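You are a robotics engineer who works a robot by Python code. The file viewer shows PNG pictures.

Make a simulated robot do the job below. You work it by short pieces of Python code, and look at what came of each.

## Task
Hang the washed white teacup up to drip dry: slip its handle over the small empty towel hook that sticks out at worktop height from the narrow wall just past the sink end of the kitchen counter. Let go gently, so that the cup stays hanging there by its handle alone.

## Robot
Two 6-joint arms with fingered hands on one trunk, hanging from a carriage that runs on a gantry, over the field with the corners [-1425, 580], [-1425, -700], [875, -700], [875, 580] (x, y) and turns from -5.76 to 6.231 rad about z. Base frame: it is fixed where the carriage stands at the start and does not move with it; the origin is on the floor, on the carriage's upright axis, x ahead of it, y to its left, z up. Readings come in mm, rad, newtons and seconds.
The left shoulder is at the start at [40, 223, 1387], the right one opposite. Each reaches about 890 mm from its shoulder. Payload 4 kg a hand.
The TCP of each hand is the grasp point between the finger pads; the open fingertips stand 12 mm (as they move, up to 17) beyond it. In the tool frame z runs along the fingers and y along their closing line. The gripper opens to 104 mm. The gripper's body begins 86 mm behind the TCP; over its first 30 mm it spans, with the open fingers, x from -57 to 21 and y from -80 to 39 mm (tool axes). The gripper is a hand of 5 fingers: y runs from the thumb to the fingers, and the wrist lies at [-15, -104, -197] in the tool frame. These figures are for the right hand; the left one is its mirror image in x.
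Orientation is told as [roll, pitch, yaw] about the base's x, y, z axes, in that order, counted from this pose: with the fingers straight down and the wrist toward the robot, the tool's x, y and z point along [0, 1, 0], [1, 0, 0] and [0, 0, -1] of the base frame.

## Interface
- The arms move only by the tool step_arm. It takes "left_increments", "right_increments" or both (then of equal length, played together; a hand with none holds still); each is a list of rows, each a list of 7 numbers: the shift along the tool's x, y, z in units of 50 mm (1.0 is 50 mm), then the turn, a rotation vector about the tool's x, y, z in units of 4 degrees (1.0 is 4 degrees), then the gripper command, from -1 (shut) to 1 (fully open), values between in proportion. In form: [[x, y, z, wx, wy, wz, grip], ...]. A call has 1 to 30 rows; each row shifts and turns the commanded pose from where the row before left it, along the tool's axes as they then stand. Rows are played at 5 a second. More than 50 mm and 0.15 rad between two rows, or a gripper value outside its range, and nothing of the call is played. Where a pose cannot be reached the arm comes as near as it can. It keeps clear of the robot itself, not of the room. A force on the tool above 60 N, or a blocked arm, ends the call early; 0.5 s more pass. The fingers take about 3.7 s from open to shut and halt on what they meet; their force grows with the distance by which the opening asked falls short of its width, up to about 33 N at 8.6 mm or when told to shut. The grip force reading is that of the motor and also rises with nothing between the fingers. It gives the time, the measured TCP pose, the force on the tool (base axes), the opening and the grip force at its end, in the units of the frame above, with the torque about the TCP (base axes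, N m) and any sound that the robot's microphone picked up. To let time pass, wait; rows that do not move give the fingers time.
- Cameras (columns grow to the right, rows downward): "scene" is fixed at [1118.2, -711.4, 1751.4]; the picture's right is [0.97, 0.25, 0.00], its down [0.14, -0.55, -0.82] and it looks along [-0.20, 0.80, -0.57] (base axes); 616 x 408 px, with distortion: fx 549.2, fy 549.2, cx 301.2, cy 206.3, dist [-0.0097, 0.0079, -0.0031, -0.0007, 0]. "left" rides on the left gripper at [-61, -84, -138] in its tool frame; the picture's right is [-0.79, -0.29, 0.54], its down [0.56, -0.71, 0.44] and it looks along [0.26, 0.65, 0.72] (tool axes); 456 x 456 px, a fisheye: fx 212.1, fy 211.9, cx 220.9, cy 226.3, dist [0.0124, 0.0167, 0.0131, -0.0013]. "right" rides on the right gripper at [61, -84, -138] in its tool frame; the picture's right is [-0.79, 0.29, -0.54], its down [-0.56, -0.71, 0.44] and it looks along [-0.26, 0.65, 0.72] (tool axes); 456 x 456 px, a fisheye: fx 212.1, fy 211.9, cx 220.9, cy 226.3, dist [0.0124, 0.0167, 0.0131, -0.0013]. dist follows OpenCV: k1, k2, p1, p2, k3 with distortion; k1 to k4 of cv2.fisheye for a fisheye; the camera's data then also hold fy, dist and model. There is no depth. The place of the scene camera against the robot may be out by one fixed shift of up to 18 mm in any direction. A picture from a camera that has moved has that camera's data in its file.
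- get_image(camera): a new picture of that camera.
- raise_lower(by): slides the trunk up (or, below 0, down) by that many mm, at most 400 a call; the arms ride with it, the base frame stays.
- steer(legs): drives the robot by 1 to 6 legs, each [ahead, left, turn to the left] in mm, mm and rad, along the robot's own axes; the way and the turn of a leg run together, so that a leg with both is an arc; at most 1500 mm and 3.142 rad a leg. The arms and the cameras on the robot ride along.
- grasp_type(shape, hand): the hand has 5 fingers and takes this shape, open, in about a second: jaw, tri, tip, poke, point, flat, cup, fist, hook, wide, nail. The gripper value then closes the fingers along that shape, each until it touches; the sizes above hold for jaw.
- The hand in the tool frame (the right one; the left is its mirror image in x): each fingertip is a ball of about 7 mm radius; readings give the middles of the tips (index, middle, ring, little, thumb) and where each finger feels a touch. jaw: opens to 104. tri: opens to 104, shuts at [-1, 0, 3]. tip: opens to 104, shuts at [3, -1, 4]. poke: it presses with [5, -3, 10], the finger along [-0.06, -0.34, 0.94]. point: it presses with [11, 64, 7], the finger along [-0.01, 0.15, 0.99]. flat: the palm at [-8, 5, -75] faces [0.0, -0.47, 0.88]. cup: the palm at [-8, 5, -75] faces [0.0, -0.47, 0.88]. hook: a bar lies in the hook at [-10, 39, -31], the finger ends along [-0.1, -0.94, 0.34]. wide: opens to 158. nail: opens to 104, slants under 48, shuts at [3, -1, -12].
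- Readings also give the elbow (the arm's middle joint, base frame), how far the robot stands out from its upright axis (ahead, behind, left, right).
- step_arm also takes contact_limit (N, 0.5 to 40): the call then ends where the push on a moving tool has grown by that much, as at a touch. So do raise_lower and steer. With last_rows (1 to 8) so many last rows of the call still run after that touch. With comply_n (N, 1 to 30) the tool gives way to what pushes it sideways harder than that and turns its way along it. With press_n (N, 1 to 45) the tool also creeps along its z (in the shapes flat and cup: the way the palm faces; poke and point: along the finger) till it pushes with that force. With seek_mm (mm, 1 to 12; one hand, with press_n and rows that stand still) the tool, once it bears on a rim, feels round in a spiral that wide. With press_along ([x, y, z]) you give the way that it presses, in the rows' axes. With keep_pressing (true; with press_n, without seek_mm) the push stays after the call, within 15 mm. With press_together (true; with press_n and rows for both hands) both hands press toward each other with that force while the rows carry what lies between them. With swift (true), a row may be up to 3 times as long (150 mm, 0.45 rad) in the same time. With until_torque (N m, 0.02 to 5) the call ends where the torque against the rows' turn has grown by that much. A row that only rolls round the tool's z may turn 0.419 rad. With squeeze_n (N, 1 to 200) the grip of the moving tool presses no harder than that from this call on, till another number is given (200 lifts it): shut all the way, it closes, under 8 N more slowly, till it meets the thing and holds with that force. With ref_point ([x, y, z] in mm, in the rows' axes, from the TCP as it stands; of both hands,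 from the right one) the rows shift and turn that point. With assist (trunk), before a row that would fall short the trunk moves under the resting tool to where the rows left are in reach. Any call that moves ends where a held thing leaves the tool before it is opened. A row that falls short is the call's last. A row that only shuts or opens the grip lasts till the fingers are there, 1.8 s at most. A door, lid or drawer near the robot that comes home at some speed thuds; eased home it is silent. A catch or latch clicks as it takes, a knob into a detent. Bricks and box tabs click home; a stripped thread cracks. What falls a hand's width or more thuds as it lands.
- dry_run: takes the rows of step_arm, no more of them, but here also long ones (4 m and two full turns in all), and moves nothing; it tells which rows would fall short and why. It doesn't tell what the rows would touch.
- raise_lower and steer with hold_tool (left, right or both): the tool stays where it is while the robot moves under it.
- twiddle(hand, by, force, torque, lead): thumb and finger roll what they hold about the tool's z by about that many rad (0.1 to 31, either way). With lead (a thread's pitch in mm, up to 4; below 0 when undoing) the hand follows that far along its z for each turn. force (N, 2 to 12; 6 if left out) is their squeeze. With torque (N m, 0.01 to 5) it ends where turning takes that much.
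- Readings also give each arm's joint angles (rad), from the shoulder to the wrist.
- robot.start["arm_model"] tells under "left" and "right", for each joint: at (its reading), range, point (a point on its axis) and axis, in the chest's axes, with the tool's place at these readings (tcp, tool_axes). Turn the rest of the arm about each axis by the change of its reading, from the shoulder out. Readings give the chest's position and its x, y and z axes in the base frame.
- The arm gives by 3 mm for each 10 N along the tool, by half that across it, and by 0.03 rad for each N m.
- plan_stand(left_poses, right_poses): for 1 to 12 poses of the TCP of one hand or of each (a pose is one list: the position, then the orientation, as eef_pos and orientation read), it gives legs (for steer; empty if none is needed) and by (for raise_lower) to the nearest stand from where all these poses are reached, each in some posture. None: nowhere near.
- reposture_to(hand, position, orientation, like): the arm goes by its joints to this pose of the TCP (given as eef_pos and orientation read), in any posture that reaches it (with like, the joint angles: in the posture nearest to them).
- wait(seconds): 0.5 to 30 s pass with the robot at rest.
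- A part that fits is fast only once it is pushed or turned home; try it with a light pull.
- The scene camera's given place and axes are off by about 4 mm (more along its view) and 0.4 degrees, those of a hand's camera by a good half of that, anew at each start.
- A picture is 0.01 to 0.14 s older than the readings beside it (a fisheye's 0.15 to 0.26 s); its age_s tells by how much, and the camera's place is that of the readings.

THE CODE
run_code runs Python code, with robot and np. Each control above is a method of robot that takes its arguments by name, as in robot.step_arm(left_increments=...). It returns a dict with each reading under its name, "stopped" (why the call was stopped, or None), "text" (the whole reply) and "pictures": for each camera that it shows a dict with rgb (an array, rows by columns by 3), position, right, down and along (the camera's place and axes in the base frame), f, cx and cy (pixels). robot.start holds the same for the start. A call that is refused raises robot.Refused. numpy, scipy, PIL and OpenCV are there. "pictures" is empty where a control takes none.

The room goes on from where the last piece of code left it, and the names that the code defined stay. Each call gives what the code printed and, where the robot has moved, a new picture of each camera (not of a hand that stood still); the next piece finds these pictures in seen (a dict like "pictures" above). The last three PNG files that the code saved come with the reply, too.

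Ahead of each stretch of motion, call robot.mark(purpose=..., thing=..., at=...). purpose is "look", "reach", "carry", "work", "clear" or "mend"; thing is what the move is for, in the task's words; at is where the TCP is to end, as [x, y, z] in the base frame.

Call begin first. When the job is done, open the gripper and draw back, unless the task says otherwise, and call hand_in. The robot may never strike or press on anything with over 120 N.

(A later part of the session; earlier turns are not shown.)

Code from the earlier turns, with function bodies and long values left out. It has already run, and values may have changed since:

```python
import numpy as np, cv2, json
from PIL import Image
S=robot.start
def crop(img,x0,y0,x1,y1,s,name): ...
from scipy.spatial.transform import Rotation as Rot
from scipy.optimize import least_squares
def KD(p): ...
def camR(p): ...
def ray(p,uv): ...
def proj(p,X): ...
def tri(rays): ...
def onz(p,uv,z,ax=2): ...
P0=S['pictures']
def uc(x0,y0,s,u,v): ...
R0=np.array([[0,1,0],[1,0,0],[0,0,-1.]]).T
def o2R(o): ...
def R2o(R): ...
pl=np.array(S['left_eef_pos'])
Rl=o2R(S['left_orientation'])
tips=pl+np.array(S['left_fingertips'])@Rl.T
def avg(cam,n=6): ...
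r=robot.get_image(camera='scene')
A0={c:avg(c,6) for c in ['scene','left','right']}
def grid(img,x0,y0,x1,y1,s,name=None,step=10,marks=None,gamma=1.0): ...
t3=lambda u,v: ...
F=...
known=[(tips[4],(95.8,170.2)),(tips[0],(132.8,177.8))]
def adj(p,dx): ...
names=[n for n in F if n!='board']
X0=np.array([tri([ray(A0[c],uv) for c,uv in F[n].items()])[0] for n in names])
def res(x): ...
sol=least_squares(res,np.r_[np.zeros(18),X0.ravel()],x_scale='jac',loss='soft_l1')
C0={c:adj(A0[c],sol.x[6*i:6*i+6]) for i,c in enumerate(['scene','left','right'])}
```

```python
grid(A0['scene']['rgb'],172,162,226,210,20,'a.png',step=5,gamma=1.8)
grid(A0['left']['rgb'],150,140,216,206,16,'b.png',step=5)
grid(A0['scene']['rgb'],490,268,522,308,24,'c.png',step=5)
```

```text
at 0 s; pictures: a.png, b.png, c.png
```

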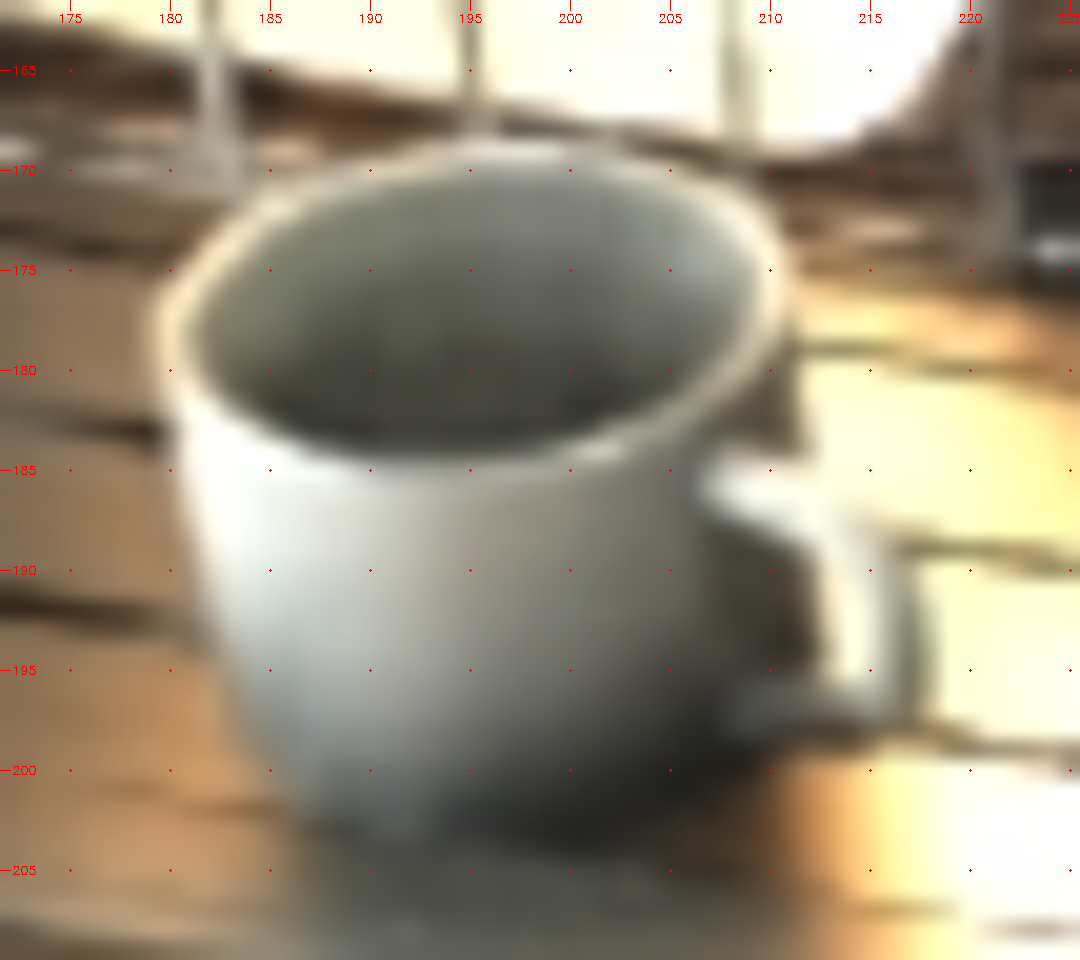

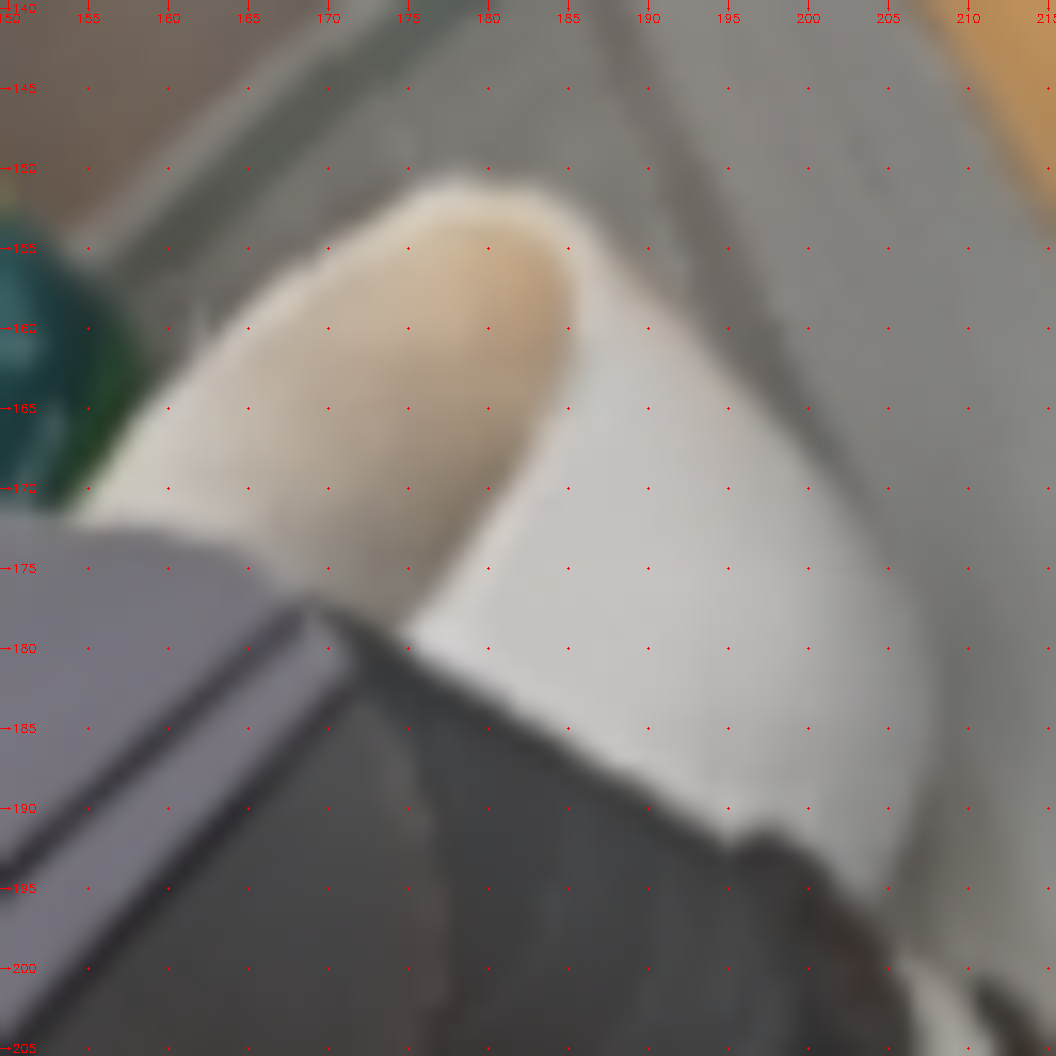

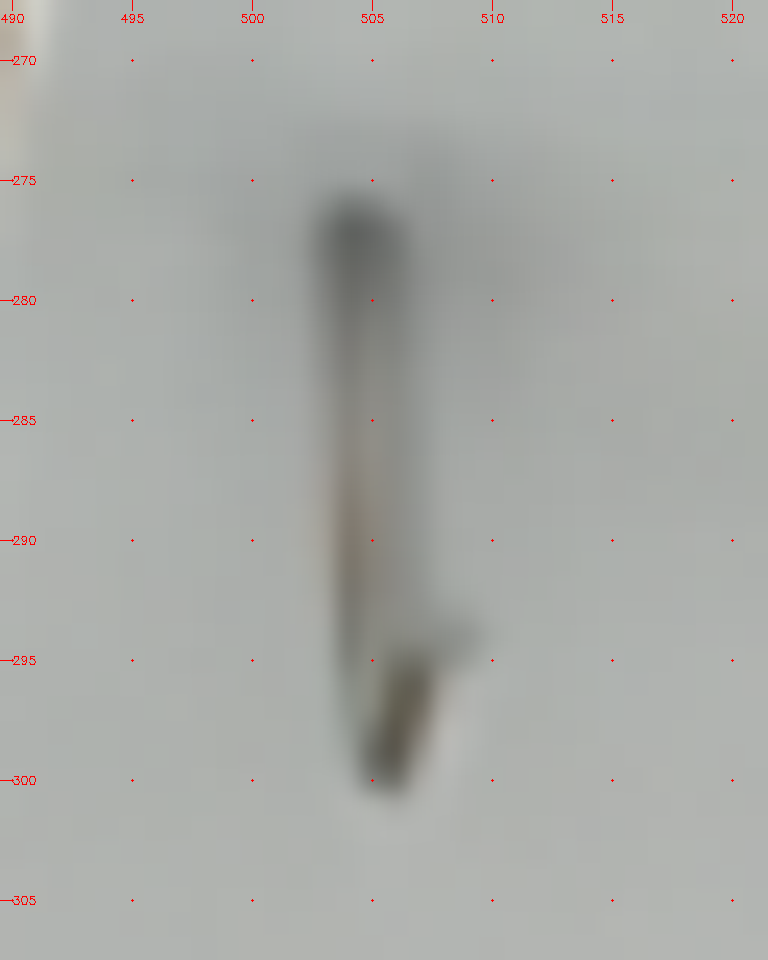

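```python
rimS=[(180,178),(182,174.5),(185.5,171.8),(190,170),(197,168.9),(202,169.4),(207.5,171.7),(210.2,175.5),(208.8,179.6),(205,182.5),(201,184.1),(194,185.2),(187,184.7),(182,182)]
rimL=[(156,171),(160,165.3),(165,160),(170,156.3),(176,152.6),(182,152.2),(185.7,155),(186.6,160),(185,165),(182,171),(176.5,179)]
def rr(x):
    r=[]
    for c,L in (('scene',rimS),('left',rimL)):
        for uv in L:
            X=onz(C0[c],uv,x[2]); r.append(np.hypot(*(X[:2]-x[:2]))-x[3])
    return r
s=least_squares(rr,[540,410,970,40]); print(s.x,np.round(s.fun,1))
cupc=s.x[:3].copy(); cupr=s.x[3]
def oncyl(p,uv,c,r):
    o,d=ray(p,uv); a=d[:2]@d[:2]; b=2*d[:2]@(o[:2]-c[:2]); cc=((o[:2]-c[:2])**2).sum()-r*r
    t=(-b-np.sqrt(b*b-4*a*cc))/2/a; return o+t*d
for uv,r in [((207.3,185.8),cupr+2),((208.3,197),cupr),((208.3,197),cupr-2)]:
    X=oncyl(C0['scene'],uv,cupc,r); print(X,np.degrees(np.arctan2(*(X-cupc)[1::-1])))
def onplane(p,uv,c,n):
    o,d=ray(p,uv); return o+d*((c-o)@n)/(d@n)
for az in (-10,-15,-20,-25,-30):
    a=np.radians(az); h=np.array([np.cos(a),np.sin(a),0]); n=np.array([-h[1],h[0],0])
    print(az,[np.round([(onplane(C0['scene'],uv,cupc,n)-cupc)@h,onplane(C0['scene'],uv,cupc,n)[2]],1).tolist() for uv in [(207.5,185.8),(211,186.8),(214,189),(215.3,193),(215,197),(212,197.5),(208.5,197)]])
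# profile from silhouettes
def sil(p,uv):
    o,d=ray(p,uv); t=(cupc[:2]-o[:2])@d[:2]/(d[:2]@d[:2]); X=o+t*d; return round(np.hypot(*(X-cupc)[:2]),1),round(X[2],1)
print([sil(C0['left'],uv) for uv in [(188,155.5),(195,163),(202,171),(206,177),(208,183)]])
print([sil(C0['scene'],uv) for uv in [(179.2,178),(180.3,185),(181.5,191),(183,196),(185,200)]])
for n,uv,z in [('spray base',(272,192),905),('spray base r',(286,188),905),('rack fl',(156,167),905),('rack fr',(224,174),905)]: print(n,onz(C0['scene'],uv,z))
print(onz(C0['scene'],t3(440,406),490,1),onz(C0['scene'],t3(680,432),490,1))
```

```text
[536.339 416.123 971.757  40.337] [-0.6 -1.  -0.   0.7  1.6  0.8 -0.6 -0.6 -0.2  0.2  0.3  0.1  0.5 -1.  -1.7 -0.4  0.4 -0.2  1.5  0.1 -0.2  0.5 -0.1 -0.2  0.3]
[575.827 400.854 959.797] -21.141414680476668
[574.216 402.251 923.134] -20.115341273300025
[572.973 404.824 921.257] -17.14283379054476
-10 [[36.3, 953.6], [47.1, 953.3], [55.9, 948.7], [58.6, 936.8], [56.2, 923.4], [46.4, 919.0], [35.3, 917.6]]
-15 [[38.9, 956.3], [50.4, 956.7], [59.7, 952.8], [62.6, 941.1], [60.1, 927.6], [49.7, 922.5], [37.8, 920.2]]
-20 [[42.2, 959.3], [54.7, 960.7], [64.7, 957.5], [67.8, 946.1], [65.1, 932.4], [53.9, 926.6], [41.0, 923.3]]
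-25 [[46.5, 963.0], [60.2, 965.4], [71.2, 963.1], [74.6, 952.1], [71.7, 938.3], [59.3, 931.4], [45.2, 927.1]]
-30 [[52.3, 967.5], [67.5, 971.2], [79.8, 970.0], [83.6, 959.4], [80.3, 945.4], [66.6, 937.4], [50.8, 931.7]]
[(np.float64(41.7), np.float64(965.5)), (np.float64(41.1), np.float64(946.5)), (np.float64(40.0), np.float64(925.6)), (np.float64(37.5), np.float64(910.7)), (np.float64(32.5), np.float64(898.1))]
[(np.float64(41.4), np.float64(975.2)), (np.float64(41.3), np.float64(953.3)), (np.float64(40.5), np.float64(934.1)), (np.float64(38.6), np.float64(917.6)), (np.float64(34.9), np.float64(903.9))]
spray base [723.811 493.704 905.   ]
spray base r [755.948 522.836 905.   ]
rack fl [350.719 538.43  905.   ]
rack fr [560.839 550.799 905.   ]
[ 367.867  490.    1037.669] [ 602.455  490.    1041.843]
at 0 s; pictures: none, as the robot has not moved
```

```python
AM=S['arm_model']
def fk(q,side='left'):
    m=AM[side]; R=np.eye(3); t=np.zeros(3); pts=[]
    for i in range(7):
        p=np.array(m['point'][i]); a=np.array(m['axis'][i]); pts.append(R@p+t)
        if np.linalg.norm(a)<.5: continue
        Ri=Rot.from_rotvec(a/np.linalg.norm(a)*(q[i]-m['at'][i])).as_matrix()
        t=R@(p-Ri@p)+t; R=R@Ri
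    return R@np.array(m['tcp'])+t, R@np.array(m['tool_axes']).T, np.array(pts)
def Rz(a): return Rot.from_euler('z',a).as_matrix()
idx=[0,1,3,4,5,6]
def ik(p,R,base,q0,side='left'):
    B=Rz(base[2]); c=np.array([base[0],base[1],base[3]]); pl=B.T@(p-c); Rl=B.T@R
    rg=np.array(AM[side]['range'])[idx]
    def f(x):
        q=np.zeros(7);q[idx]=x; a,b,_=fk(q,side); return np.r_[a-pl,200*Rot.from_matrix(b@Rl.T).as_rotvec()]
    s=least_squares(f,np.clip(np.array(q0)[idx],rg[:,0]+1e-4,rg[:,1]-1e-4),bounds=(rg[:,0],rg[:,1]))
    q=np.zeros(7);q[idx]=s.x; return q,np.linalg.norm(s.fun),fk(q,side)[2]@B.T+c
def graspR(beta,phi):
    b,f=np.radians([beta,phi]); t=np.array([np.cos(b),-np.sin(b),0]);u=np.array([np.sin(b),np.cos(b),0]);a=np.array([0,0,1.])
    z=u*np.cos(f)-a*np.sin(f); y=-t; return np.stack([np.cross(y,z),y,z],1)
def hangR(tilt,yaw=0): return Rz(np.radians(yaw))@Rot.from_euler('y',-np.radians(90-tilt)).as_matrix()
Rc0=Rz(np.radians(-20)); q0=np.array(S['left_joint angles'])
def path(p0,Ra,p1,Rb,n):
    rv=Rot.from_matrix(Ra.T@Rb).as_rotvec()
    return [(p0+(p1-p0)*k/n,Ra@Rot.from_rotvec(rv*k/n).as_matrix()) for k in range(1,n+1)]
for beta,phi in [(45,40),(45,50),(45,60),(50,50)]:
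    G=graspR(beta,phi); pg=np.array([536.3,416.1,950]); Rg=Rc0@G
    q=q0
    for p,R in path(pl,Rl,pg,Rg,8): q,e,pts=ik(p,R,(0,0,0,1387.4),q)
    print(beta,phi,'grasp',q,round(e,1),pts[3],pts[5],R2o(Rg))
    Rh=hangR(15); ph=np.array([1333,237,899])-Rh@np.array([60,0,-5])
    for base in [(650,-100,0,1187),(650,-200,0,1187),(700,-200,-.2,1237),(780,-100,-.4,1387),(800,-200,-.4,1387),(620,-100,0,1087)]:
        qq=q;em=0
        for k,(p,R) in enumerate(path(pg,Rg,ph,Rh@G,8)):
            b=np.array([0,0,0,1387.4])*(1-(k+1)/8)+np.array(base)*(k+1)/8
            qq,e,pts=ik(p,R,b,qq); em=max(em,e)
        print('   ',base,qq,round(e,1),round(em,1),pts[3],pts[5])
```

```text
45 40 grasp [ 0.162 -0.006  0.     1.377 -1.018 -1.25   2.514] 0.0 [ 125.192  220.872 1052.677] [ 434.643  253.531 1065.285] [-0.873  0.     2.007]
    (650, -100, 0, 1187) [ 0.305 -0.114  0.     1.508 -0.869 -1.004  3.002] 132.6 132.6 [821.556  83.98  870.026] [1118.527  123.937  956.802]
    (650, -200, 0, 1187) [ 0.345  0.106  0.     1.448 -0.672 -1.009  3.002] 130.2 130.2 [834.077  59.49  875.211] [1131.673  111.331  956.469]
    (700, -200, -0.2, 1237) [ 0.124  0.291  0.     1.63  -0.64  -1.324  3.002] 168.3 168.3 [872.497  93.234 913.649] [1175.356   73.534  990.062]
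    (780, -100, -0.4, 1387) [-0.192  0.181  0.     1.702 -0.712 -1.403  3.002] 239.4 239.4 [ 895.702  160.479 1048.998] [1196.153   74.083 1048.415]
    (800, -200, -0.4, 1387) [-0.208  0.375  0.     1.594 -0.557 -1.444  3.002] 258.5 258.5 [ 939.229  120.219 1067.537] [1240.718   42.52  1031.805]
    (620, -100, 0, 1087) [ 0.463 -0.143  0.     1.494 -0.96  -1.083  3.002] 108.5 108.5 [839.12   74.094 795.75 ] [1119.603  109.233  926.902]
45 50 grasp [ 0.228  0.001  0.     1.389 -0.886 -1.387  2.315] 0.0 [ 147.337  223.394 1059.1  ] [ 455.002  263.021 1091.46 ] [-0.698  0.     2.007]
    (650, -100, 0, 1187) [ 0.311 -0.107  0.     1.48  -0.846 -0.987  3.002] 99.8 99.8 [823.418  86.388 870.518] [1122.553  126.404  949.832]
    (650, -200, 0, 1187) [ 0.344  0.115  0.     1.425 -0.642 -0.979  3.002] 97.0 97.0 [833.648  62.538 875.385] [1133.047  116.705  948.671]
    (700, -200, -0.2, 1237) [ 0.104  0.32   0.     1.626 -0.565 -1.277  3.002] 137.9 137.9 [867.789 103.824 915.272] [1173.229   86.604  983.049]
    (780, -100, -0.4, 1387) [-0.211  0.209  0.     1.693 -0.637 -1.347  3.002] 209.6 209.6 [ 893.847  171.563 1051.555] [1195.143   87.575 1040.36 ]
    (800, -200, -0.4, 1387) [-0.228  0.416  0.     1.571 -0.454 -1.358  3.002] 229.9 229.9 [ 939.408  134.192 1073.613] [1241.177   63.682 1023.445]
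    (620, -100, 0, 1087) [ 0.471 -0.137  0.     1.467 -0.933 -1.076  3.002] 76.0 76.0 [841.606  75.86  797.001] [1124.969  111.127  922.014]
45 60 grasp [ 0.309  0.017  0.     1.36  -0.779 -1.529  2.159] 0.0 [ 173.38   228.894 1068.845] [ 479.171  274.288 1113.337] [-0.524  0.     2.007]
    (650, -100, 0, 1187) [ 0.318 -0.101  0.     1.449 -0.828 -0.973  3.002] 67.0 67.0 [825.832  88.291 871.331] [1126.94   128.227  943.165]
    (650, -200, 0, 1187) [ 0.344  0.122  0.     1.401 -0.618 -0.951  3.002] 63.7 63.7 [833.535  64.789 875.626] [1134.471  121.057  941.125]
    (700, -200, -0.2, 1237) [ 0.081  0.353  0.     1.626 -0.486 -1.228  3.002] 107.5 107.5 [862.181 115.87  917.575] [1170.002  100.852  976.44 ]
    (780, -100, -0.4, 1387) [-0.231  0.242  0.     1.683 -0.557 -1.287  3.002] 179.6 179.6 [ 892.387  184.052 1054.894] [1194.197  102.751 1032.296]
    (800, -200, -0.4, 1387) [-0.253  0.469  0.     1.541 -0.328 -1.246  3.002] 200.9 200.9 [ 940.323  151.723 1082.349] [1241.486   91.219 1014.281]
    (620, -100, 0, 1087) [ 0.482 -0.133  0.     1.437 -0.907 -1.072  3.002] 43.6 43.6 [844.845  77.245 798.832] [1130.946  112.483  917.701]
50 50 grasp [ 0.191  0.017  0.     1.441 -0.851 -1.328  2.245] 0.0 [ 134.855  229.    1055.333] [ 441.97   270.688 1091.459] [-0.698 -0.     1.92 ]
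    (650, -100, 0, 1187) [ 0.297 -0.1    0.     1.465 -0.898 -0.935  3.002] 99.5 99.5 [818.898  88.545 868.409] [1119.745  125.936  941.483]
    (650, -200, 0, 1187) [ 0.327  0.119  0.     1.414 -0.692 -0.925  3.002] 96.9 96.9 [828.379  63.82  873.174] [1129.213  116.262  940.569]
    (700, -200, -0.2, 1237) [ 0.082  0.322  0.     1.621 -0.606 -1.229  3.002] 136.2 136.2 [860.956 106.002 914.194] [1167.448   86.945  975.472]
    (780, -100, -0.4, 1387) [-0.225  0.209  0.     1.683 -0.677 -1.313  3.002] 207.0 207.0 [ 889.572  173.362 1052.151] [1190.112   88.334 1035.261]
    (800, -200, -0.4, 1387) [-0.249  0.408  0.     1.58  -0.507 -1.338  3.002] 227.2 227.2 [ 932.138  134.415 1073.435] [1232.445   60.791 1020.822]
    (620, -100, 0, 1087) [ 0.452 -0.13   0.     1.455 -0.983 -1.017  3.002] 74.8 74.8 [836.145  78.398 793.256] [1122.478  111.006  911.609]
at 0 s; pictures: none, as the robot has not moved
```

```python
import copy
AM=copy.deepcopy(S['arm_model']); AM['left']['range'][6]=[-5,5]
for beta,phi in [(48,60),(48,70),(48,80),(48,90)]:
    G=graspR(beta,phi); pg=np.array([536.3,416.1,950]); Rg=Rc0@G
    q=q0
    for p,R in path(pl,Rl,pg,Rg,8): q,e,pts=ik(p,R,(0,0,0,1387.4),q)
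    print(beta,phi,'grasp',q,round(e,1),pts[3],pts[5])
    Rh=hangR(15); ph=np.array([1333,237,899])-Rh@np.array([60,0,-5])
    for base in [(650,-100,0,1187),(650,-200,0,1187),(650,-100,0,1087),(650,-200,0,1087),(650,-300,0,1087),(650,-200,0,1000),(650,-100,-.3,1050),(800,-100,-.4,1050),(875,-400,.6,1200)]:
        qq=q;em=0
        for k,(p,R) in enumerate(path(pg,Rg,ph,Rh@G,6)):
            b=np.array([0,0,0,1387.4])*(1-(k+1)/6)+np.array(base)*(k+1)/6
            qq,e,pts=ik(p,R,b,qq); em=max(em,e)
        print('   ',base,qq,round(e,1),round(em,1),pts[3].round(),pts[5].round())
for uv in [(300,1130),(680,1300),(190,1260),(500,1180)]:
    print([onz(C0['right'],t3(*uv),z).round() for z in (700,850,1000)])
```

```text
48 60 grasp [ 0.288  0.024  0.     1.391 -0.765 -1.498  2.114] 0.0 [ 166.5    231.294 1066.104] [ 471.828  277.472 1113.336]
    (650, -100, 0, 1187) [ 0.367 -0.106  0.     1.083 -1.399 -0.885  3.732] 0.0 0.0 [841.  86. 878.] [1151.   85.  872.]
    (650, -200, 0, 1187) [ 0.371  0.085  0.     1.082 -1.206 -0.799  3.698] 0.0 0.0 [842.  52. 878.] [1151.   85.  872.]
    (650, -100, 0, 1087) [ 0.409 -0.156  0.     1.356 -1.223 -0.989  3.362] 0.0 0.0 [853.  69. 787.] [1151.   85.  872.]
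    (650, -200, 0, 1087) [ 0.411  0.07   0.     1.369 -0.978 -0.954  3.32 ] 0.0 0.0 [855.  47. 784.] [1151.   85.  872.]
    (650, -300, 0, 1087) [ 0.428  0.289  0.     1.288 -0.776 -0.871  3.337] 0.0 0.0 [854.  21. 799.] [1151.   85.  872.]
    (650, -200, 0, 1000) [ 0.512  0.062  0.     1.526 -0.862 -1.107  3.078] 0.0 0.0 [885.  44. 715.] [1151.   85.  872.]
    (650, -100, -0.3, 1050) [ 0.234  0.232  0.     1.723 -0.905 -1.332  3.323] 0.0 0.0 [880. 145. 731.] [1151.   85.  872.]
    (800, -100, -0.4, 1050) [-0.298  0.371  0.     2.27  -0.897 -1.597  3.45 ] 0.0 0.0 [912. 230. 735.] [1151.   85.  872.]
    (875, -400, 0.6, 1200) [ 0.369 -0.026  0.     1.072 -1.009 -0.292  3.279] 0.0 0.0 [ 913. -115.  890.] [1151.   85.  872.]
48 70 grasp [ 0.38   0.042  0.     1.321 -0.683 -1.634  1.989] 0.0 [ 195.417  237.415 1079.277] [ 499.7    288.73  1130.251]
    (650, -100, 0, 1187) [ 0.336 -0.106  0.     1.235 -1.135 -0.863  3.368] 0.0 0.0 [831.  87. 874.] [1141.  105.  898.]
    (650, -200, 0, 1187) [ 0.343  0.101  0.     1.228 -0.906 -0.805  3.318] 0.0 0.0 [834.  58. 875.] [1141.  105.  898.]
    (650, -100, 0, 1087) [ 0.405 -0.15   0.     1.48  -0.984 -1.034  3.041] 0.0 0.0 [852.  71. 786.] [1141.  105.  898.]
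    (650, -200, 0, 1087) [ 0.408  0.098  0.     1.487 -0.724 -1.024  3.016] 0.0 0.0 [854.  57. 785.] [1141.  105.  898.]
    (650, -300, 0, 1087) [ 0.42   0.334  0.     1.401 -0.501 -0.946  3.035] 0.0 0.0 [850.  36. 803.] [1141.  105.  898.]
    (650, -200, 0, 1000) [ 0.527  0.099  0.     1.621 -0.641 -1.213  2.83 ] 0.0 0.0 [888.  57. 719.] [1141.  105.  898.]
    (650, -100, -0.3, 1050) [ 0.223  0.287  0.     1.836 -0.697 -1.402  3.124] 0.0 0.0 [881. 164. 735.] [1141.  105.  898.]
    (800, -100, -0.4, 1050) [-0.359  0.517  0.     2.388 -0.672 -1.687  3.395] 0.0 0.0 [919. 276. 759.] [1141.  105.  898.]
    (875, -400, 0.6, 1200) [ 0.378 -0.033  0.     1.246 -0.362 -0.478  2.527] 0.0 0.0 [ 916. -115.  892.] [1141.  105.  898.]
48 80 grasp [ 0.48   0.06   0.     1.209 -0.617 -1.748  1.889] 0.0 [ 225.367  243.715 1096.691] [ 529.872  300.919 1141.69 ]
    (650, -100, 0, 1187) [ 0.333 -0.095  0.     1.36  -0.86  -0.92   3.015] 0.0 0.0 [830.  90. 873.] [1136.  127.  924.]
    (650, -200, 0, 1187) [ 0.341  0.13   0.     1.348 -0.614 -0.884  2.973] 0.0 0.0 [832.  68. 876.] [1136.  127.  924.]
    (650, -100, 0, 1087) [ 0.426 -0.126  0.     1.577 -0.761 -1.144  2.765] 0.0 0.0 [859.  80. 789.] [1136.  127.  924.]
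    (650, -200, 0, 1087) [ 0.426  0.143  0.     1.574 -0.493 -1.143  2.768] 0.0 0.0 [858.  72. 789.] [1136.  127.  924.]
    (650, -300, 0, 1087) [ 0.434  0.391  0.     1.477 -0.255 -1.055  2.79 ] 0.0 0.0 [851.  54. 811.] [1136.  127.  924.]
    (650, -200, 0, 1000) [ 0.56   0.152  0.     1.682 -0.44  -1.35   2.636] 0.0 0.0 [896.  75. 728.] [1136.  127.  924.]
    (650, -100, -0.3, 1050) [ 0.225  0.366  0.     1.926 -0.478 -1.505  2.97 ] 0.0 0.0 [887. 189. 744.] [1136.  127.  924.]
    (800, -100, -0.4, 1050) [-0.546  0.922  0.     2.513 -0.312 -1.805  3.671] 0.4 0.4 [955. 374. 857.] [1136.  126.  924.]
    (875, -400, 0.6, 1200) [ 0.408  0.004  0.     1.332 -0.09  -0.688  2.205] 0.0 0.0 [917. -99. 896.] [1136.  127.  924.]
48 90 grasp [ 0.59   0.077  0.     1.05  -0.563 -1.833  1.809] 0.0 [ 256.038  249.334 1119.191] [ 561.427  313.666 1147.304]
    (650, -100, 0, 1187) [ 0.353 -0.066  0.     1.453 -0.616 -1.04   2.724] 0.0 0.0 [837. 100. 875.] [1137.  149.  950.]
    (650, -200, 0, 1187) [ 0.361  0.175  0.     1.429 -0.365 -1.011  2.701] 0.0 0.0 [838.  83. 881.] [1137.  149.  950.]
    (650, -100, 0, 1087) [ 0.466 -0.082  0.     1.639 -0.564 -1.293  2.552] 0.0 0.0 [871.  95. 794.] [1137.  149.  950.]
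    (650, -200, 0, 1087) [ 0.462  0.2    0.     1.622 -0.289 -1.282  2.577] 0.0 0.0 [867.  91. 799.] [1137.  149.  950.]
    (650, -300, 0, 1087) [ 0.47   0.45   0.     1.509 -0.043 -1.178  2.592] 0.0 0.0 [857.  73. 824.] [1137.  149.  950.]
    (650, -200, 0, 1000) [ 0.609  0.214  0.     1.706 -0.256 -1.493  2.487] 0.0 0.0 [907.  96. 742.] [1137.  149.  950.]
    (650, -100, -0.3, 1050) [ 0.237  0.469  0.     1.99  -0.244 -1.618  2.87 ] 0.0 0.0 [897. 220. 759.] [1137.  149.  950.]
    (800, -100, -0.4, 1050) [-0.453  0.876  0.     2.513 -0.226 -1.843  3.499] 21.9 21.9 [963. 360. 839.] [1148.  124.  934.]
    (875, -400, 0.6, 1200) [ 0.461  0.045  0.     1.355  0.062 -0.884  2.012] 0.0 0.0 [922. -79. 906.] [1137.  149.  950.]
[array([ 400., -444.,  700.]), array([ 423., -427.,  850.]), array([ 446., -410., 1000.])]
[array([ 340., -933.,  700.]), array([ 376., -812.,  850.]), array([ 412., -691., 1000.])]
[array([ 237., -403.,  700.]), array([ 295., -395.,  850.]), array([ 353., -386., 1000.])]
[array([ 430., -657.,  700.]), array([ 447., -594.,  850.]), array([ 464., -532., 1000.])]
at 0 s; pictures: none, as the robot has not moved
```

```python
AM=copy.deepcopy(S['arm_model'])
last=S
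def cur(): return np.array(last['left_eef_pos'],float),o2R(last['left_orientation'])
def rows_from(poses,grip,p=None,R=None):
    if p is None: p,R=cur()
    rows=[]; g=np.broadcast_to(grip,(len(poses),))
    for (p1,R1),gi in zip(poses,g):
        rows.append([*(R.T@(p1-p)/50),*(np.degrees(Rot.from_matrix(R.T@R1).as_rotvec())/4),float(gi)]); p,R=p1,R1
    return [[float(v) for v in r] for r in rows]
def show(r):
    for k in ['stopped','time','left_eef_pos','left_orientation','left_ft_force','left_ft_torque','left_finger_gap','left_gripper_force','left_joint angles','left_elbow','chest position','robot x, y, heading']: print(k,r.get(k))
    for k in r:
        if k not in S: print(k,r[k])
beta,phi=50,80
G=graspR(beta,phi); pg=np.array([536.3,416.1,952]); Rg=Rc0@G
ppre=pg-Rg[:,2]*65
rv=Rot.from_matrix(Rl.T@Rg).as_rotvec()
def appr(s):
    c1=np.array([370,335,1020.]);c2=np.array([490,320,1025.])
    return ((1-s)**3*pl+3*(1-s)**2*s*c1+3*(1-s)*s*s*c2+s**3*ppre, Rl@Rot.from_rotvec(rv*s).as_matrix())
ss=np.linspace(0,1,15)[1:]
q=q0
for s_ in ss:
    p,R=appr(s_); q,e,pts=ik(p,R,(0,0,0,1387.4),q); tp=p+np.array(S['left_fingertips'])@R.T
    print(round(s_,2),p.round(),q,round(e,1),pts[3].round(),'minz',tp[:,2].min().round(),'maxy',tp[:,1].max().round())
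print(robot.dry_run(left_increments=rows_from([appr(s_) for s_ in ss]+path(ppre,Rg,pg,Rg,3),1))['text'])
```

```text
0.07 [336. 367. 988.] [-0.603  0.773  0.     2.396  0.18  -1.115  0.771] 0.0 [ -75.  463. 1167.] minz 984.0 maxy 429.0
0.14 [348. 359. 995.] [-0.456  0.531  0.     2.4    0.095 -1.309  0.676] 0.0 [ -63.  397. 1108.] minz 991.0 maxy 428.0
0.21 [ 363.  353. 1001.] [-0.333  0.337  0.     2.376 -0.034 -1.438  0.627] 0.0 [ -38.  337. 1071.] minz 997.0 maxy 426.0
0.29 [ 378.  349. 1006.] [-0.229  0.188  0.     2.33  -0.177 -1.514  0.618] 0.0 [  -7.  287. 1051.] minz 1001.0 maxy 425.0
0.36 [ 395.  345. 1010.] [-0.138  0.08   0.     2.268 -0.315 -1.557  0.649] 0.0 [  23.  250. 1044.] minz 1005.0 maxy 424.0
0.43 [ 412.  344. 1014.] [-0.057  0.007  0.     2.193 -0.437 -1.584  0.717] 0.0 [  51.  225. 1042.] minz 1008.0 maxy 422.0
0.5 [ 429.  344. 1016.] [ 0.018 -0.038  0.     2.11  -0.538 -1.609  0.812] 0.0 [  76.  210. 1044.] minz 1011.0 maxy 422.0
0.57 [ 446.  346. 1018.] [ 0.09  -0.06   0.     2.02  -0.616 -1.639  0.927] 0.0 [ 101.  202. 1048.] minz 1013.0 maxy 421.0
0.64 [ 462.  351. 1019.] [ 0.16  -0.065  0.     1.924 -0.672 -1.677  1.054] 0.0 [ 125.  201. 1053.] minz 1014.0 maxy 422.0
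0.71 [ 478.  358. 1020.] [ 0.229 -0.056  0.     1.826 -0.706 -1.721  1.188] 0.0 [ 147.  204. 1060.] minz 1015.0 maxy 423.0
0.79 [ 493.  367. 1020.] [ 0.296 -0.037  0.     1.725 -0.718 -1.768  1.324] 0.0 [ 169.  210. 1067.] minz 1015.0 maxy 428.0
0.86 [ 506.  379. 1019.] [ 0.361 -0.009  0.     1.622 -0.711 -1.815  1.46 ] 0.0 [ 190.  220. 1076.] minz 1015.0 maxy 438.0
0.93 [ 517.  394. 1018.] [ 0.425  0.024  0.     1.519 -0.686 -1.859  1.597] 0.0 [ 209.  231. 1086.] minz 1013.0 maxy 453.0
1.0 [ 526.  412. 1016.] [ 0.486  0.064  0.     1.415 -0.645 -1.897  1.732] 0.0 [ 227.  245. 1098.] minz 1010.0 maxy 470.0
every row is in reach
left fingertips at the last pose, as now bent (base frame): [[528.0, 474.0, 952.0], [509.0, 468.0, 947.0], [488.0, 461.0, 947.0], [465.0, 448.0, 961.0], [558.0, 360.0, 951.0]]
at 0 s; pictures: scene
```

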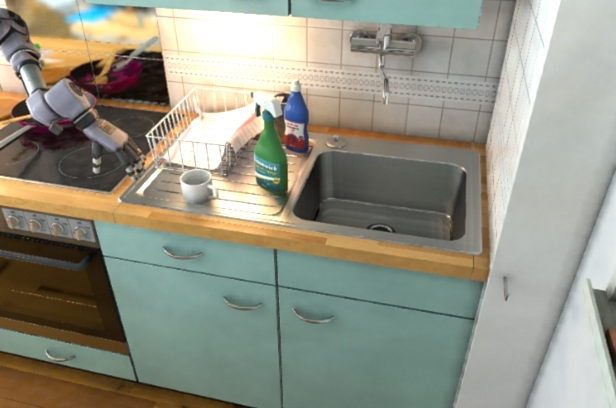

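```python
robot.mark(purpose='reach',thing='white teacup',at=pg.round().tolist())
last=robot.step_arm(left_increments=rows_from([appr(s_) for s_ in [0.03,0.08,0.15,0.22,0.29,0.36,0.43,0.49,0.53]],1)); show(last)
A1={c:avg(c,4) for c in ['scene','left']}; r1=last
print(proj(A1['left'],[[586,398,941],[536,416,972]]))
grid(A1['left']['rgb'],170,150,310,290,7,'a.png')
```

```text
stopped None
time 2.2
left_eef_pos [438.7, 344.9, 1018.7]
left_orientation [-0.096, -0.045, 1.019]
left_ft_force [-0.5, 0.0, 1.1]
left_ft_torque [0.0, 0.01, 0.01]
left_finger_gap 103.4
left_gripper_force 0.1
left_joint angles [0.052, -0.051, 0.0, 2.073, -0.572, -1.621, 0.86]
left_elbow [88.2, 208.2, 1046.7]
chest position [-0.3, -0.4, 1387.3]
robot x, y, heading [-1.2, 1.4, 0.003]
left joints allow a turn about the tool's z of [2.793, -0.698]
[[283.856 183.729]
 [247.471 193.215]]
at 2 s; pictures: scene, left, a.png
```

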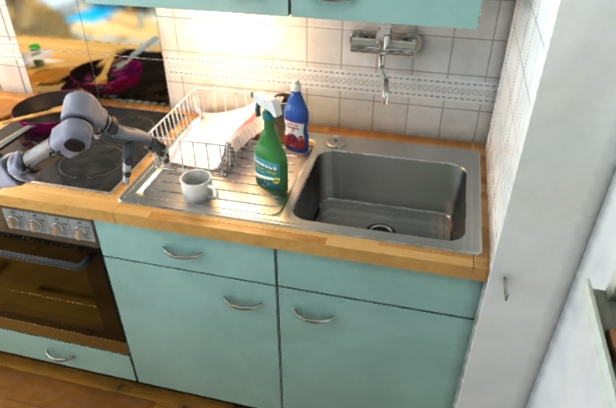

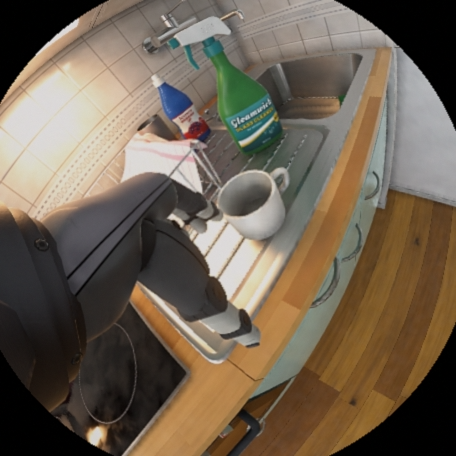

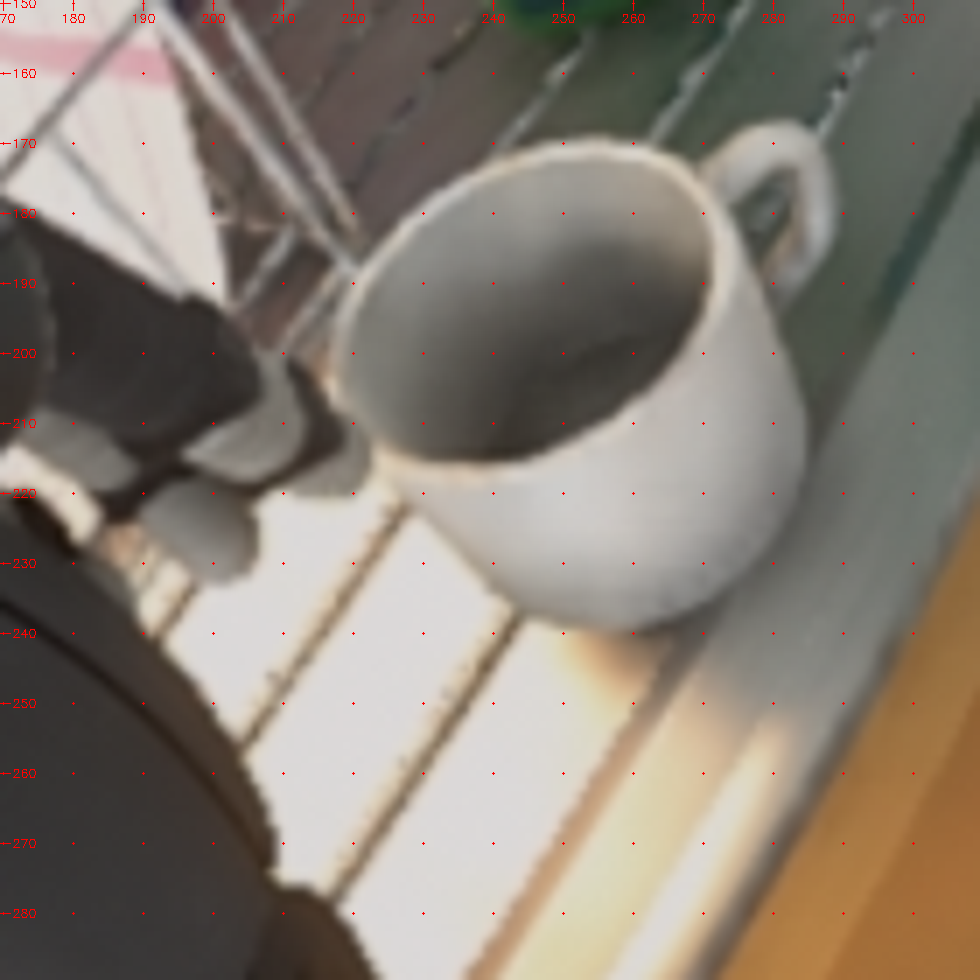

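```python
Rcam0=camR(A0['left']); dleft=np.r_[Rcam0.T@sol.x[6:9],Rcam0.T@sol.x[9:12]]
def adjL(p,d=None):
    d=dleft if d is None else d; R=camR(p); return adj(p,np.r_[R@d[:3],R@d[3:]])
L1=adjL(A1['left'])
th=np.linspace(0,2*np.pi,120)
def circ(c,r): return np.c_[c[0]+r*np.cos(th),c[1]+r*np.sin(th),np.full_like(th,c[2])]
grid(A1['left']['rgb'],210,160,296,246,12,'a.png',step=5,marks=[(proj(L1,circ(cupc,cupr)),(0,255,0))])
grid(A1['left']['rgb'],262,160,298,200,24,'b.png',step=5)
grid(A1['left']['rgb'],130,20,410,420,4,'c.png',step=20)
```

```text
at 2 s; pictures: a.png, b.png, c.png
```

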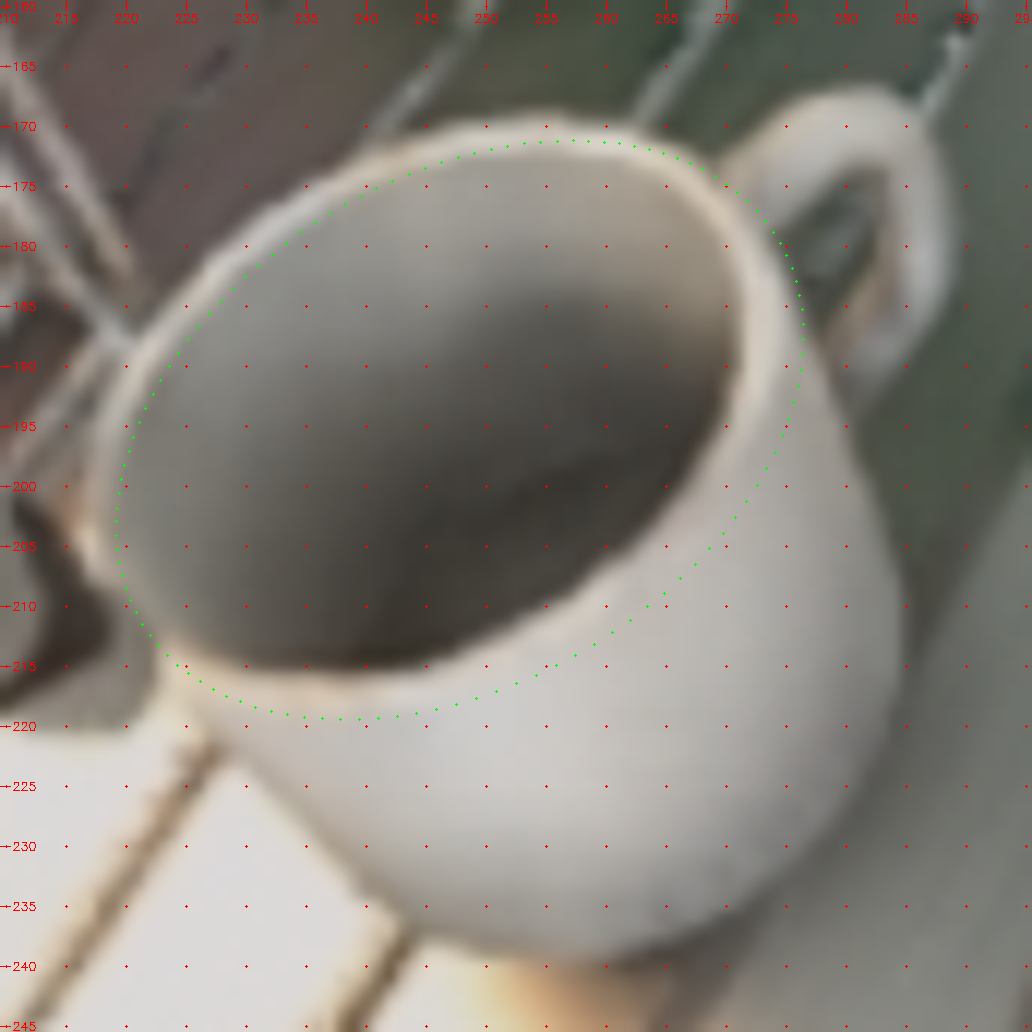

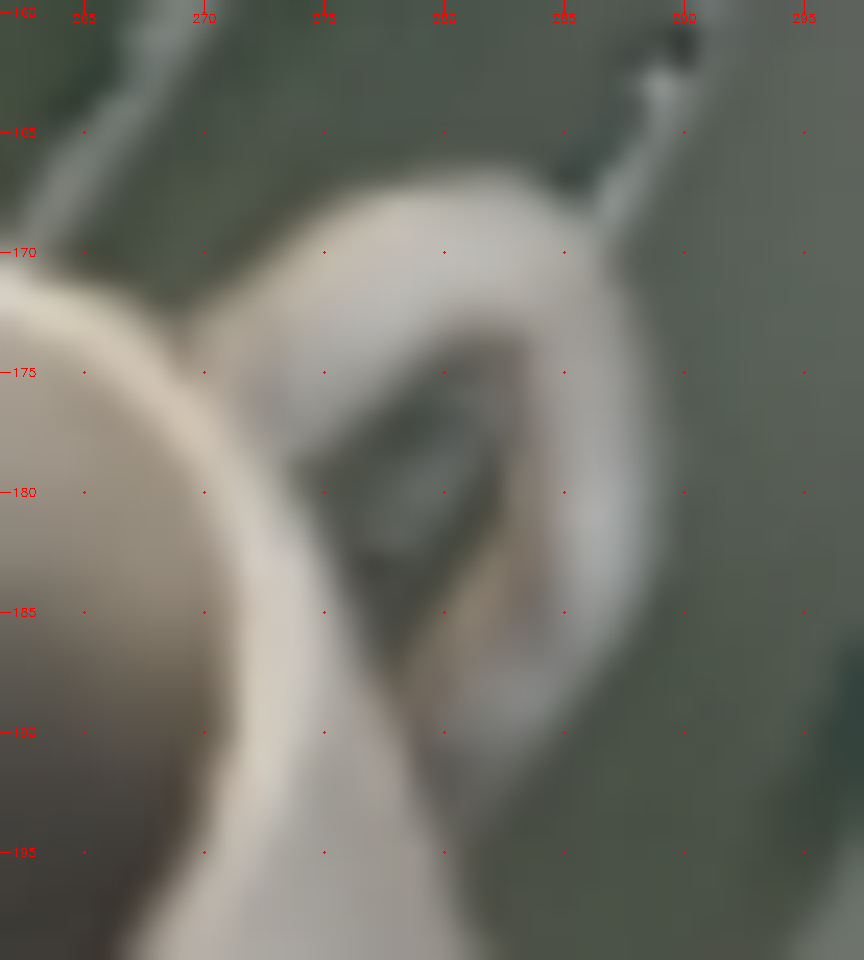

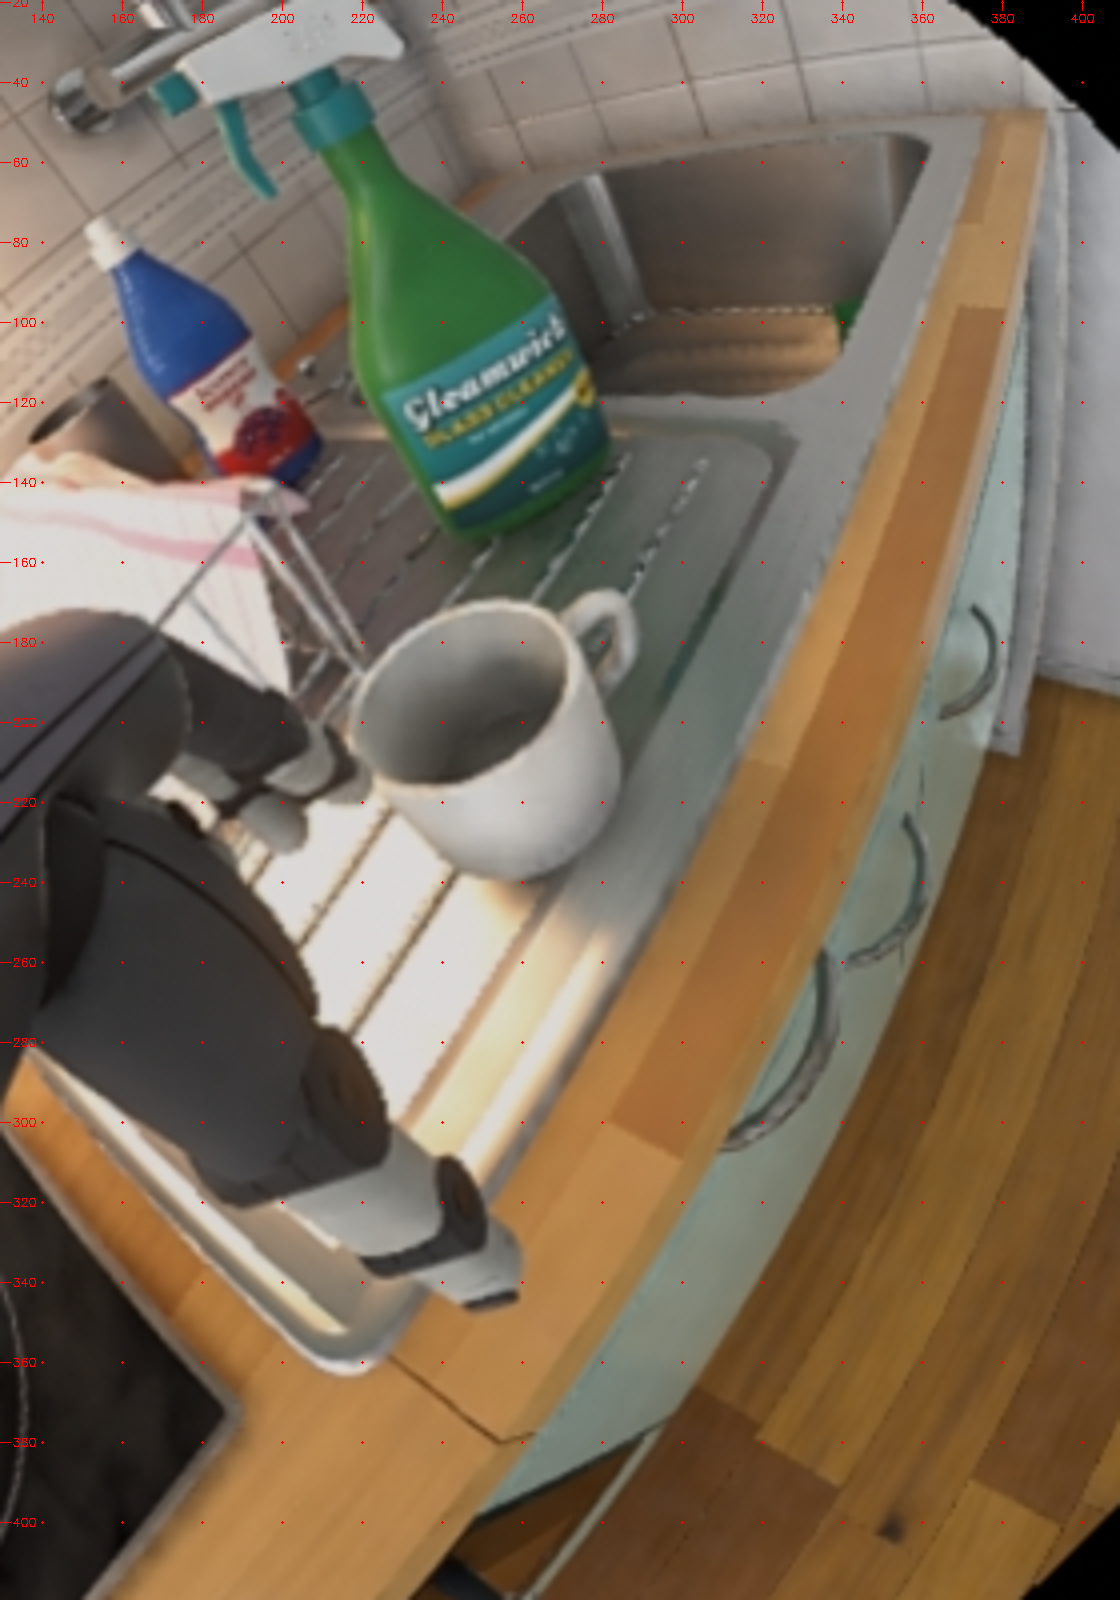

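```python
t4=lambda u,v:uc(130,20,4,u,v)
for n,uv in {'seamfront':t4(498,1440),'seamrim':t4(391,1356),'plankA':t4(611,1126),'plankB':t4(680,1158),'plankC':t4(961,307),'plankD':t4(1003,307),'hob':t4(226,1408),'bluecap':t4(94,222),'nozzle':t4(170,96),'knot1':t3(1252,727),'knot3':t4(893,1529),'ccorner':t4(1046,110)}.items():
    if n!='knot1': F[n]['L1']=uv
V={'scene':A0['scene'],'left':A0['left'],'right':A0['right'],'L1':A1['left']}
rims={'scene':rimS,'left':rimL,'L1':[(217.3,203),(218.8,194.5),(222.5,187.5),(228,181),(235,175.5),(245,171.3),(255,170.1),(263,171.6),(268.5,176),(271.8,182),(272.4,189),(270,198),(263,206.7),(252,213.7),(243,216.4),(232,216.3),(224,213.5)]}
def BA():
    names=[n for n in F if n!='board']
    X0=np.array([tri([ray(V[c],uv) for c,uv in F[n].items()])[0] for n in names])
    lv=[c for c in V if c not in('scene','right')]
    def cams(x):
        C={'scene':adj(V['scene'],x[:6]),'right':adj(V['right'],x[12:18])}
        for i,c in enumerate(lv): C[c]=adj(adjL(V[c],x[6:12]),x[22+6*i:28+6*i])
        return C
    n0=22+6*len(lv)
    def res(x):
        C=cams(x); X=x[n0:].reshape(-1,3); r=[]
        for n,Xi in zip(names,X):
            for c,uv in F[n].items(): r+=list((proj(C[c],Xi)[0]-uv)/(1.2 if n in('nozzle','hob','seamrim') else .6))
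            if n.startswith('knot'): r.append(Xi[2]/3)
        for Xi,uv in known: r+=list((proj(C['scene'],Xi)[0]-uv)/0.8)
        for c,L in rims.items():
            for uv in L: Y=onz(C[c],uv,x[20]); r.append((np.hypot(*(Y[:2]-x[18:20]))-x[21])/(1.2 if c in('scene','left') else .7))
        r+=list(x[0:3]/10)+list(x[3:6]/0.005)+list(x[6:9]/2)+list(x[9:12]/0.004)+list(x[12:15]/2)+list(x[15:18]/0.004)
        r+=list((x[22:n0].reshape(-1,6)/[.7,.7,.7,.002,.002,.002]).ravel())
        zs=np.array([X[names.index(n)][2] for n in ['seamfront','seamrim','plankA','plankB','plankC','plankD','ccorner']]); r+=list((zs-zs.mean())/1.)
        return np.array(r)
    x0=np.r_[np.zeros(18),cupc,cupr,np.zeros(6*len(lv)),X0.ravel()]
    s=least_squares(res,x0,x_scale='jac',loss='soft_l1',max_nfev=25)
    print(s.x[:18].reshape(3,6),'\ncup',s.x[18:22],'\n',s.x[22:n0].reshape(-1,6),'rms',np.sqrt(np.mean(s.fun**2)),np.abs(s.fun).max())
    return s.x,cams(s.x),dict(zip(names,s.x[n0:].reshape(-1,3)))
xb,C,PT=BA()
for n in PT: print(n,PT[n])
cupc=xb[18:21].copy();cupr=xb[21];dleft=xb[6:12].copy();dscene=xb[:6].copy()
hS=[(207.5,185.8),(211,186.8),(214,189),(215.3,193),(215,197),(212,197.5),(208.5,197)]
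hL=[(272,175.5),(276,172),(280.5,170),(284,171),(285.8,175),(286,180),(285,184.5),(282,188.5),(279.5,192)]
for az in (-16,-20,-24):
    a=np.radians(az); h=np.array([np.cos(a),np.sin(a),0]); n=np.array([-h[1],h[0],0])
    for c,L in (('scene',hS),('L1',hL)):
        print(az,c,[np.round([(onplane(C[c],uv,cupc,n)-cupc)@h,onplane(C[c],uv,cupc,n)[2]-cupc[2]],1).tolist() for uv in L])
print('rack corner',tri([ray(C['scene'],t3(680,432)),ray(C['L1'],t4(252,505))]))
```

```text
[[ 2.412 -7.535 -5.288 -0.001 -0.001  0.001]
 [-1.356  1.811 -0.89   0.001  0.003 -0.002]
 [ 0.449  0.383  0.448  0.004 -0.006 -0.001]] 
cup [538.669 419.659 970.863  40.243] 
 [[ 0.093 -0.287  0.158 -0.002 -0.002  0.005]
 [-0.674  0.032 -0.135 -0.     0.002 -0.026]] rms 1.1898947849625168 13.047030870890396
hookbend [1339.425  225.74   897.009]
hooktip [1339.795  224.094  914.374]
hookroot [1340.335  302.38   895.805]
seamfront [348.628 299.962 905.17 ]
seamrim [347.944 343.298 905.743]
plankA [446.83  326.115 906.269]
plankB [447.625 301.243 906.199]
plankC [918.323 331.703 905.804]
plankD [918.903 306.999 906.151]
hob [296.268 375.805 911.183]
bluecap [ 729.087  752.604 1130.712]
nozzle [ 666.863  548.143 1166.161]
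knot1 [1140.022   54.31     0.5  ]
knot2 [ 797.362 -338.854   -0.517]
knot3 [256.55   32.717  -0.319]
ccorner [1304.142  310.084  905.063]
-16 scene [[39.0, -15.4], [50.8, -14.7], [60.3, -18.5], [63.3, -30.2], [60.7, -43.8], [50.1, -49.1], [37.9, -51.6]]
-16 L1 [[48.2, -13.8], [56.5, -14.3], [64.8, -17.6], [69.8, -24.2], [70.3, -33.1], [67.3, -41.5], [62.7, -47.3], [54.9, -49.0], [48.4, -50.7]]
-20 scene [[41.7, -12.9], [54.2, -11.5], [64.3, -14.7], [67.5, -26.1], [64.8, -39.9], [53.5, -45.8], [40.5, -49.1]]
-20 L1 [[46.6, -10.6], [54.5, -10.5], [62.3, -13.2], [67.0, -19.3], [67.4, -28.0], [64.7, -36.4], [60.3, -42.4], [53.0, -44.7], [46.8, -46.9]]
-24 scene [[45.0, -10.1], [58.5, -7.8], [69.3, -10.3], [72.8, -21.4], [69.9, -35.3], [57.7, -42.0], [43.8, -46.2]]
-24 L1 [[45.3, -7.5], [52.8, -6.9], [60.2, -9.1], [64.7, -14.7], [65.1, -23.2], [62.5, -31.6], [58.3, -37.8], [51.4, -40.6], [45.5, -43.2]]
rack corner (array([ 582.568,  544.56 , 1010.048]), [1.3, 1.3])
at 2 s; pictures: none, as the robot has not moved
```

```python
B=avg('left',3)
for p in (r1['pictures']['left'],A1['left'],seen['left'],B): print(p['position'],p['along'],p['right'],p['age_s'],np.abs(p['rgb'].astype(float)-B['rgb']).mean())
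p,R=cur(); print(R.T@(B['position']-p),R.T@camR(B)); print(Rl.T@(A0['left']['position']-pl),Rl.T@camR(A0['left']))
print(R2o(appr(.53)[1]),appr(.53)[0]); a,b,_=fk(last['left_joint angles']); print(a+last['chest position'],R2o(b),last['chest axes'])
Lb=adjL(B,np.zeros(6))
for n in F:
    if 'L1' in F[n]: print(n,proj(Lb,PT[n])[0]-F[n]['L1'],proj(C['L1'],PT[n])[0]-F[n]['L1'])
print(last['text'])
```

```text
Traceback (most recent call last):
  File "code14", line 3, in <module>
    for p in (r1['pictures']['left'],A1['left'],seen['left'],B): print(p['position'],p['along'],p['right'],p['age_s'],np.abs(p['rgb'].astype(float)-B['rgb']).mean())
              ~~~~~~~~~~~~~~^^^^^^^^
KeyError: 'left'
at 2 s; pictures: none, as the robot has not moved
```

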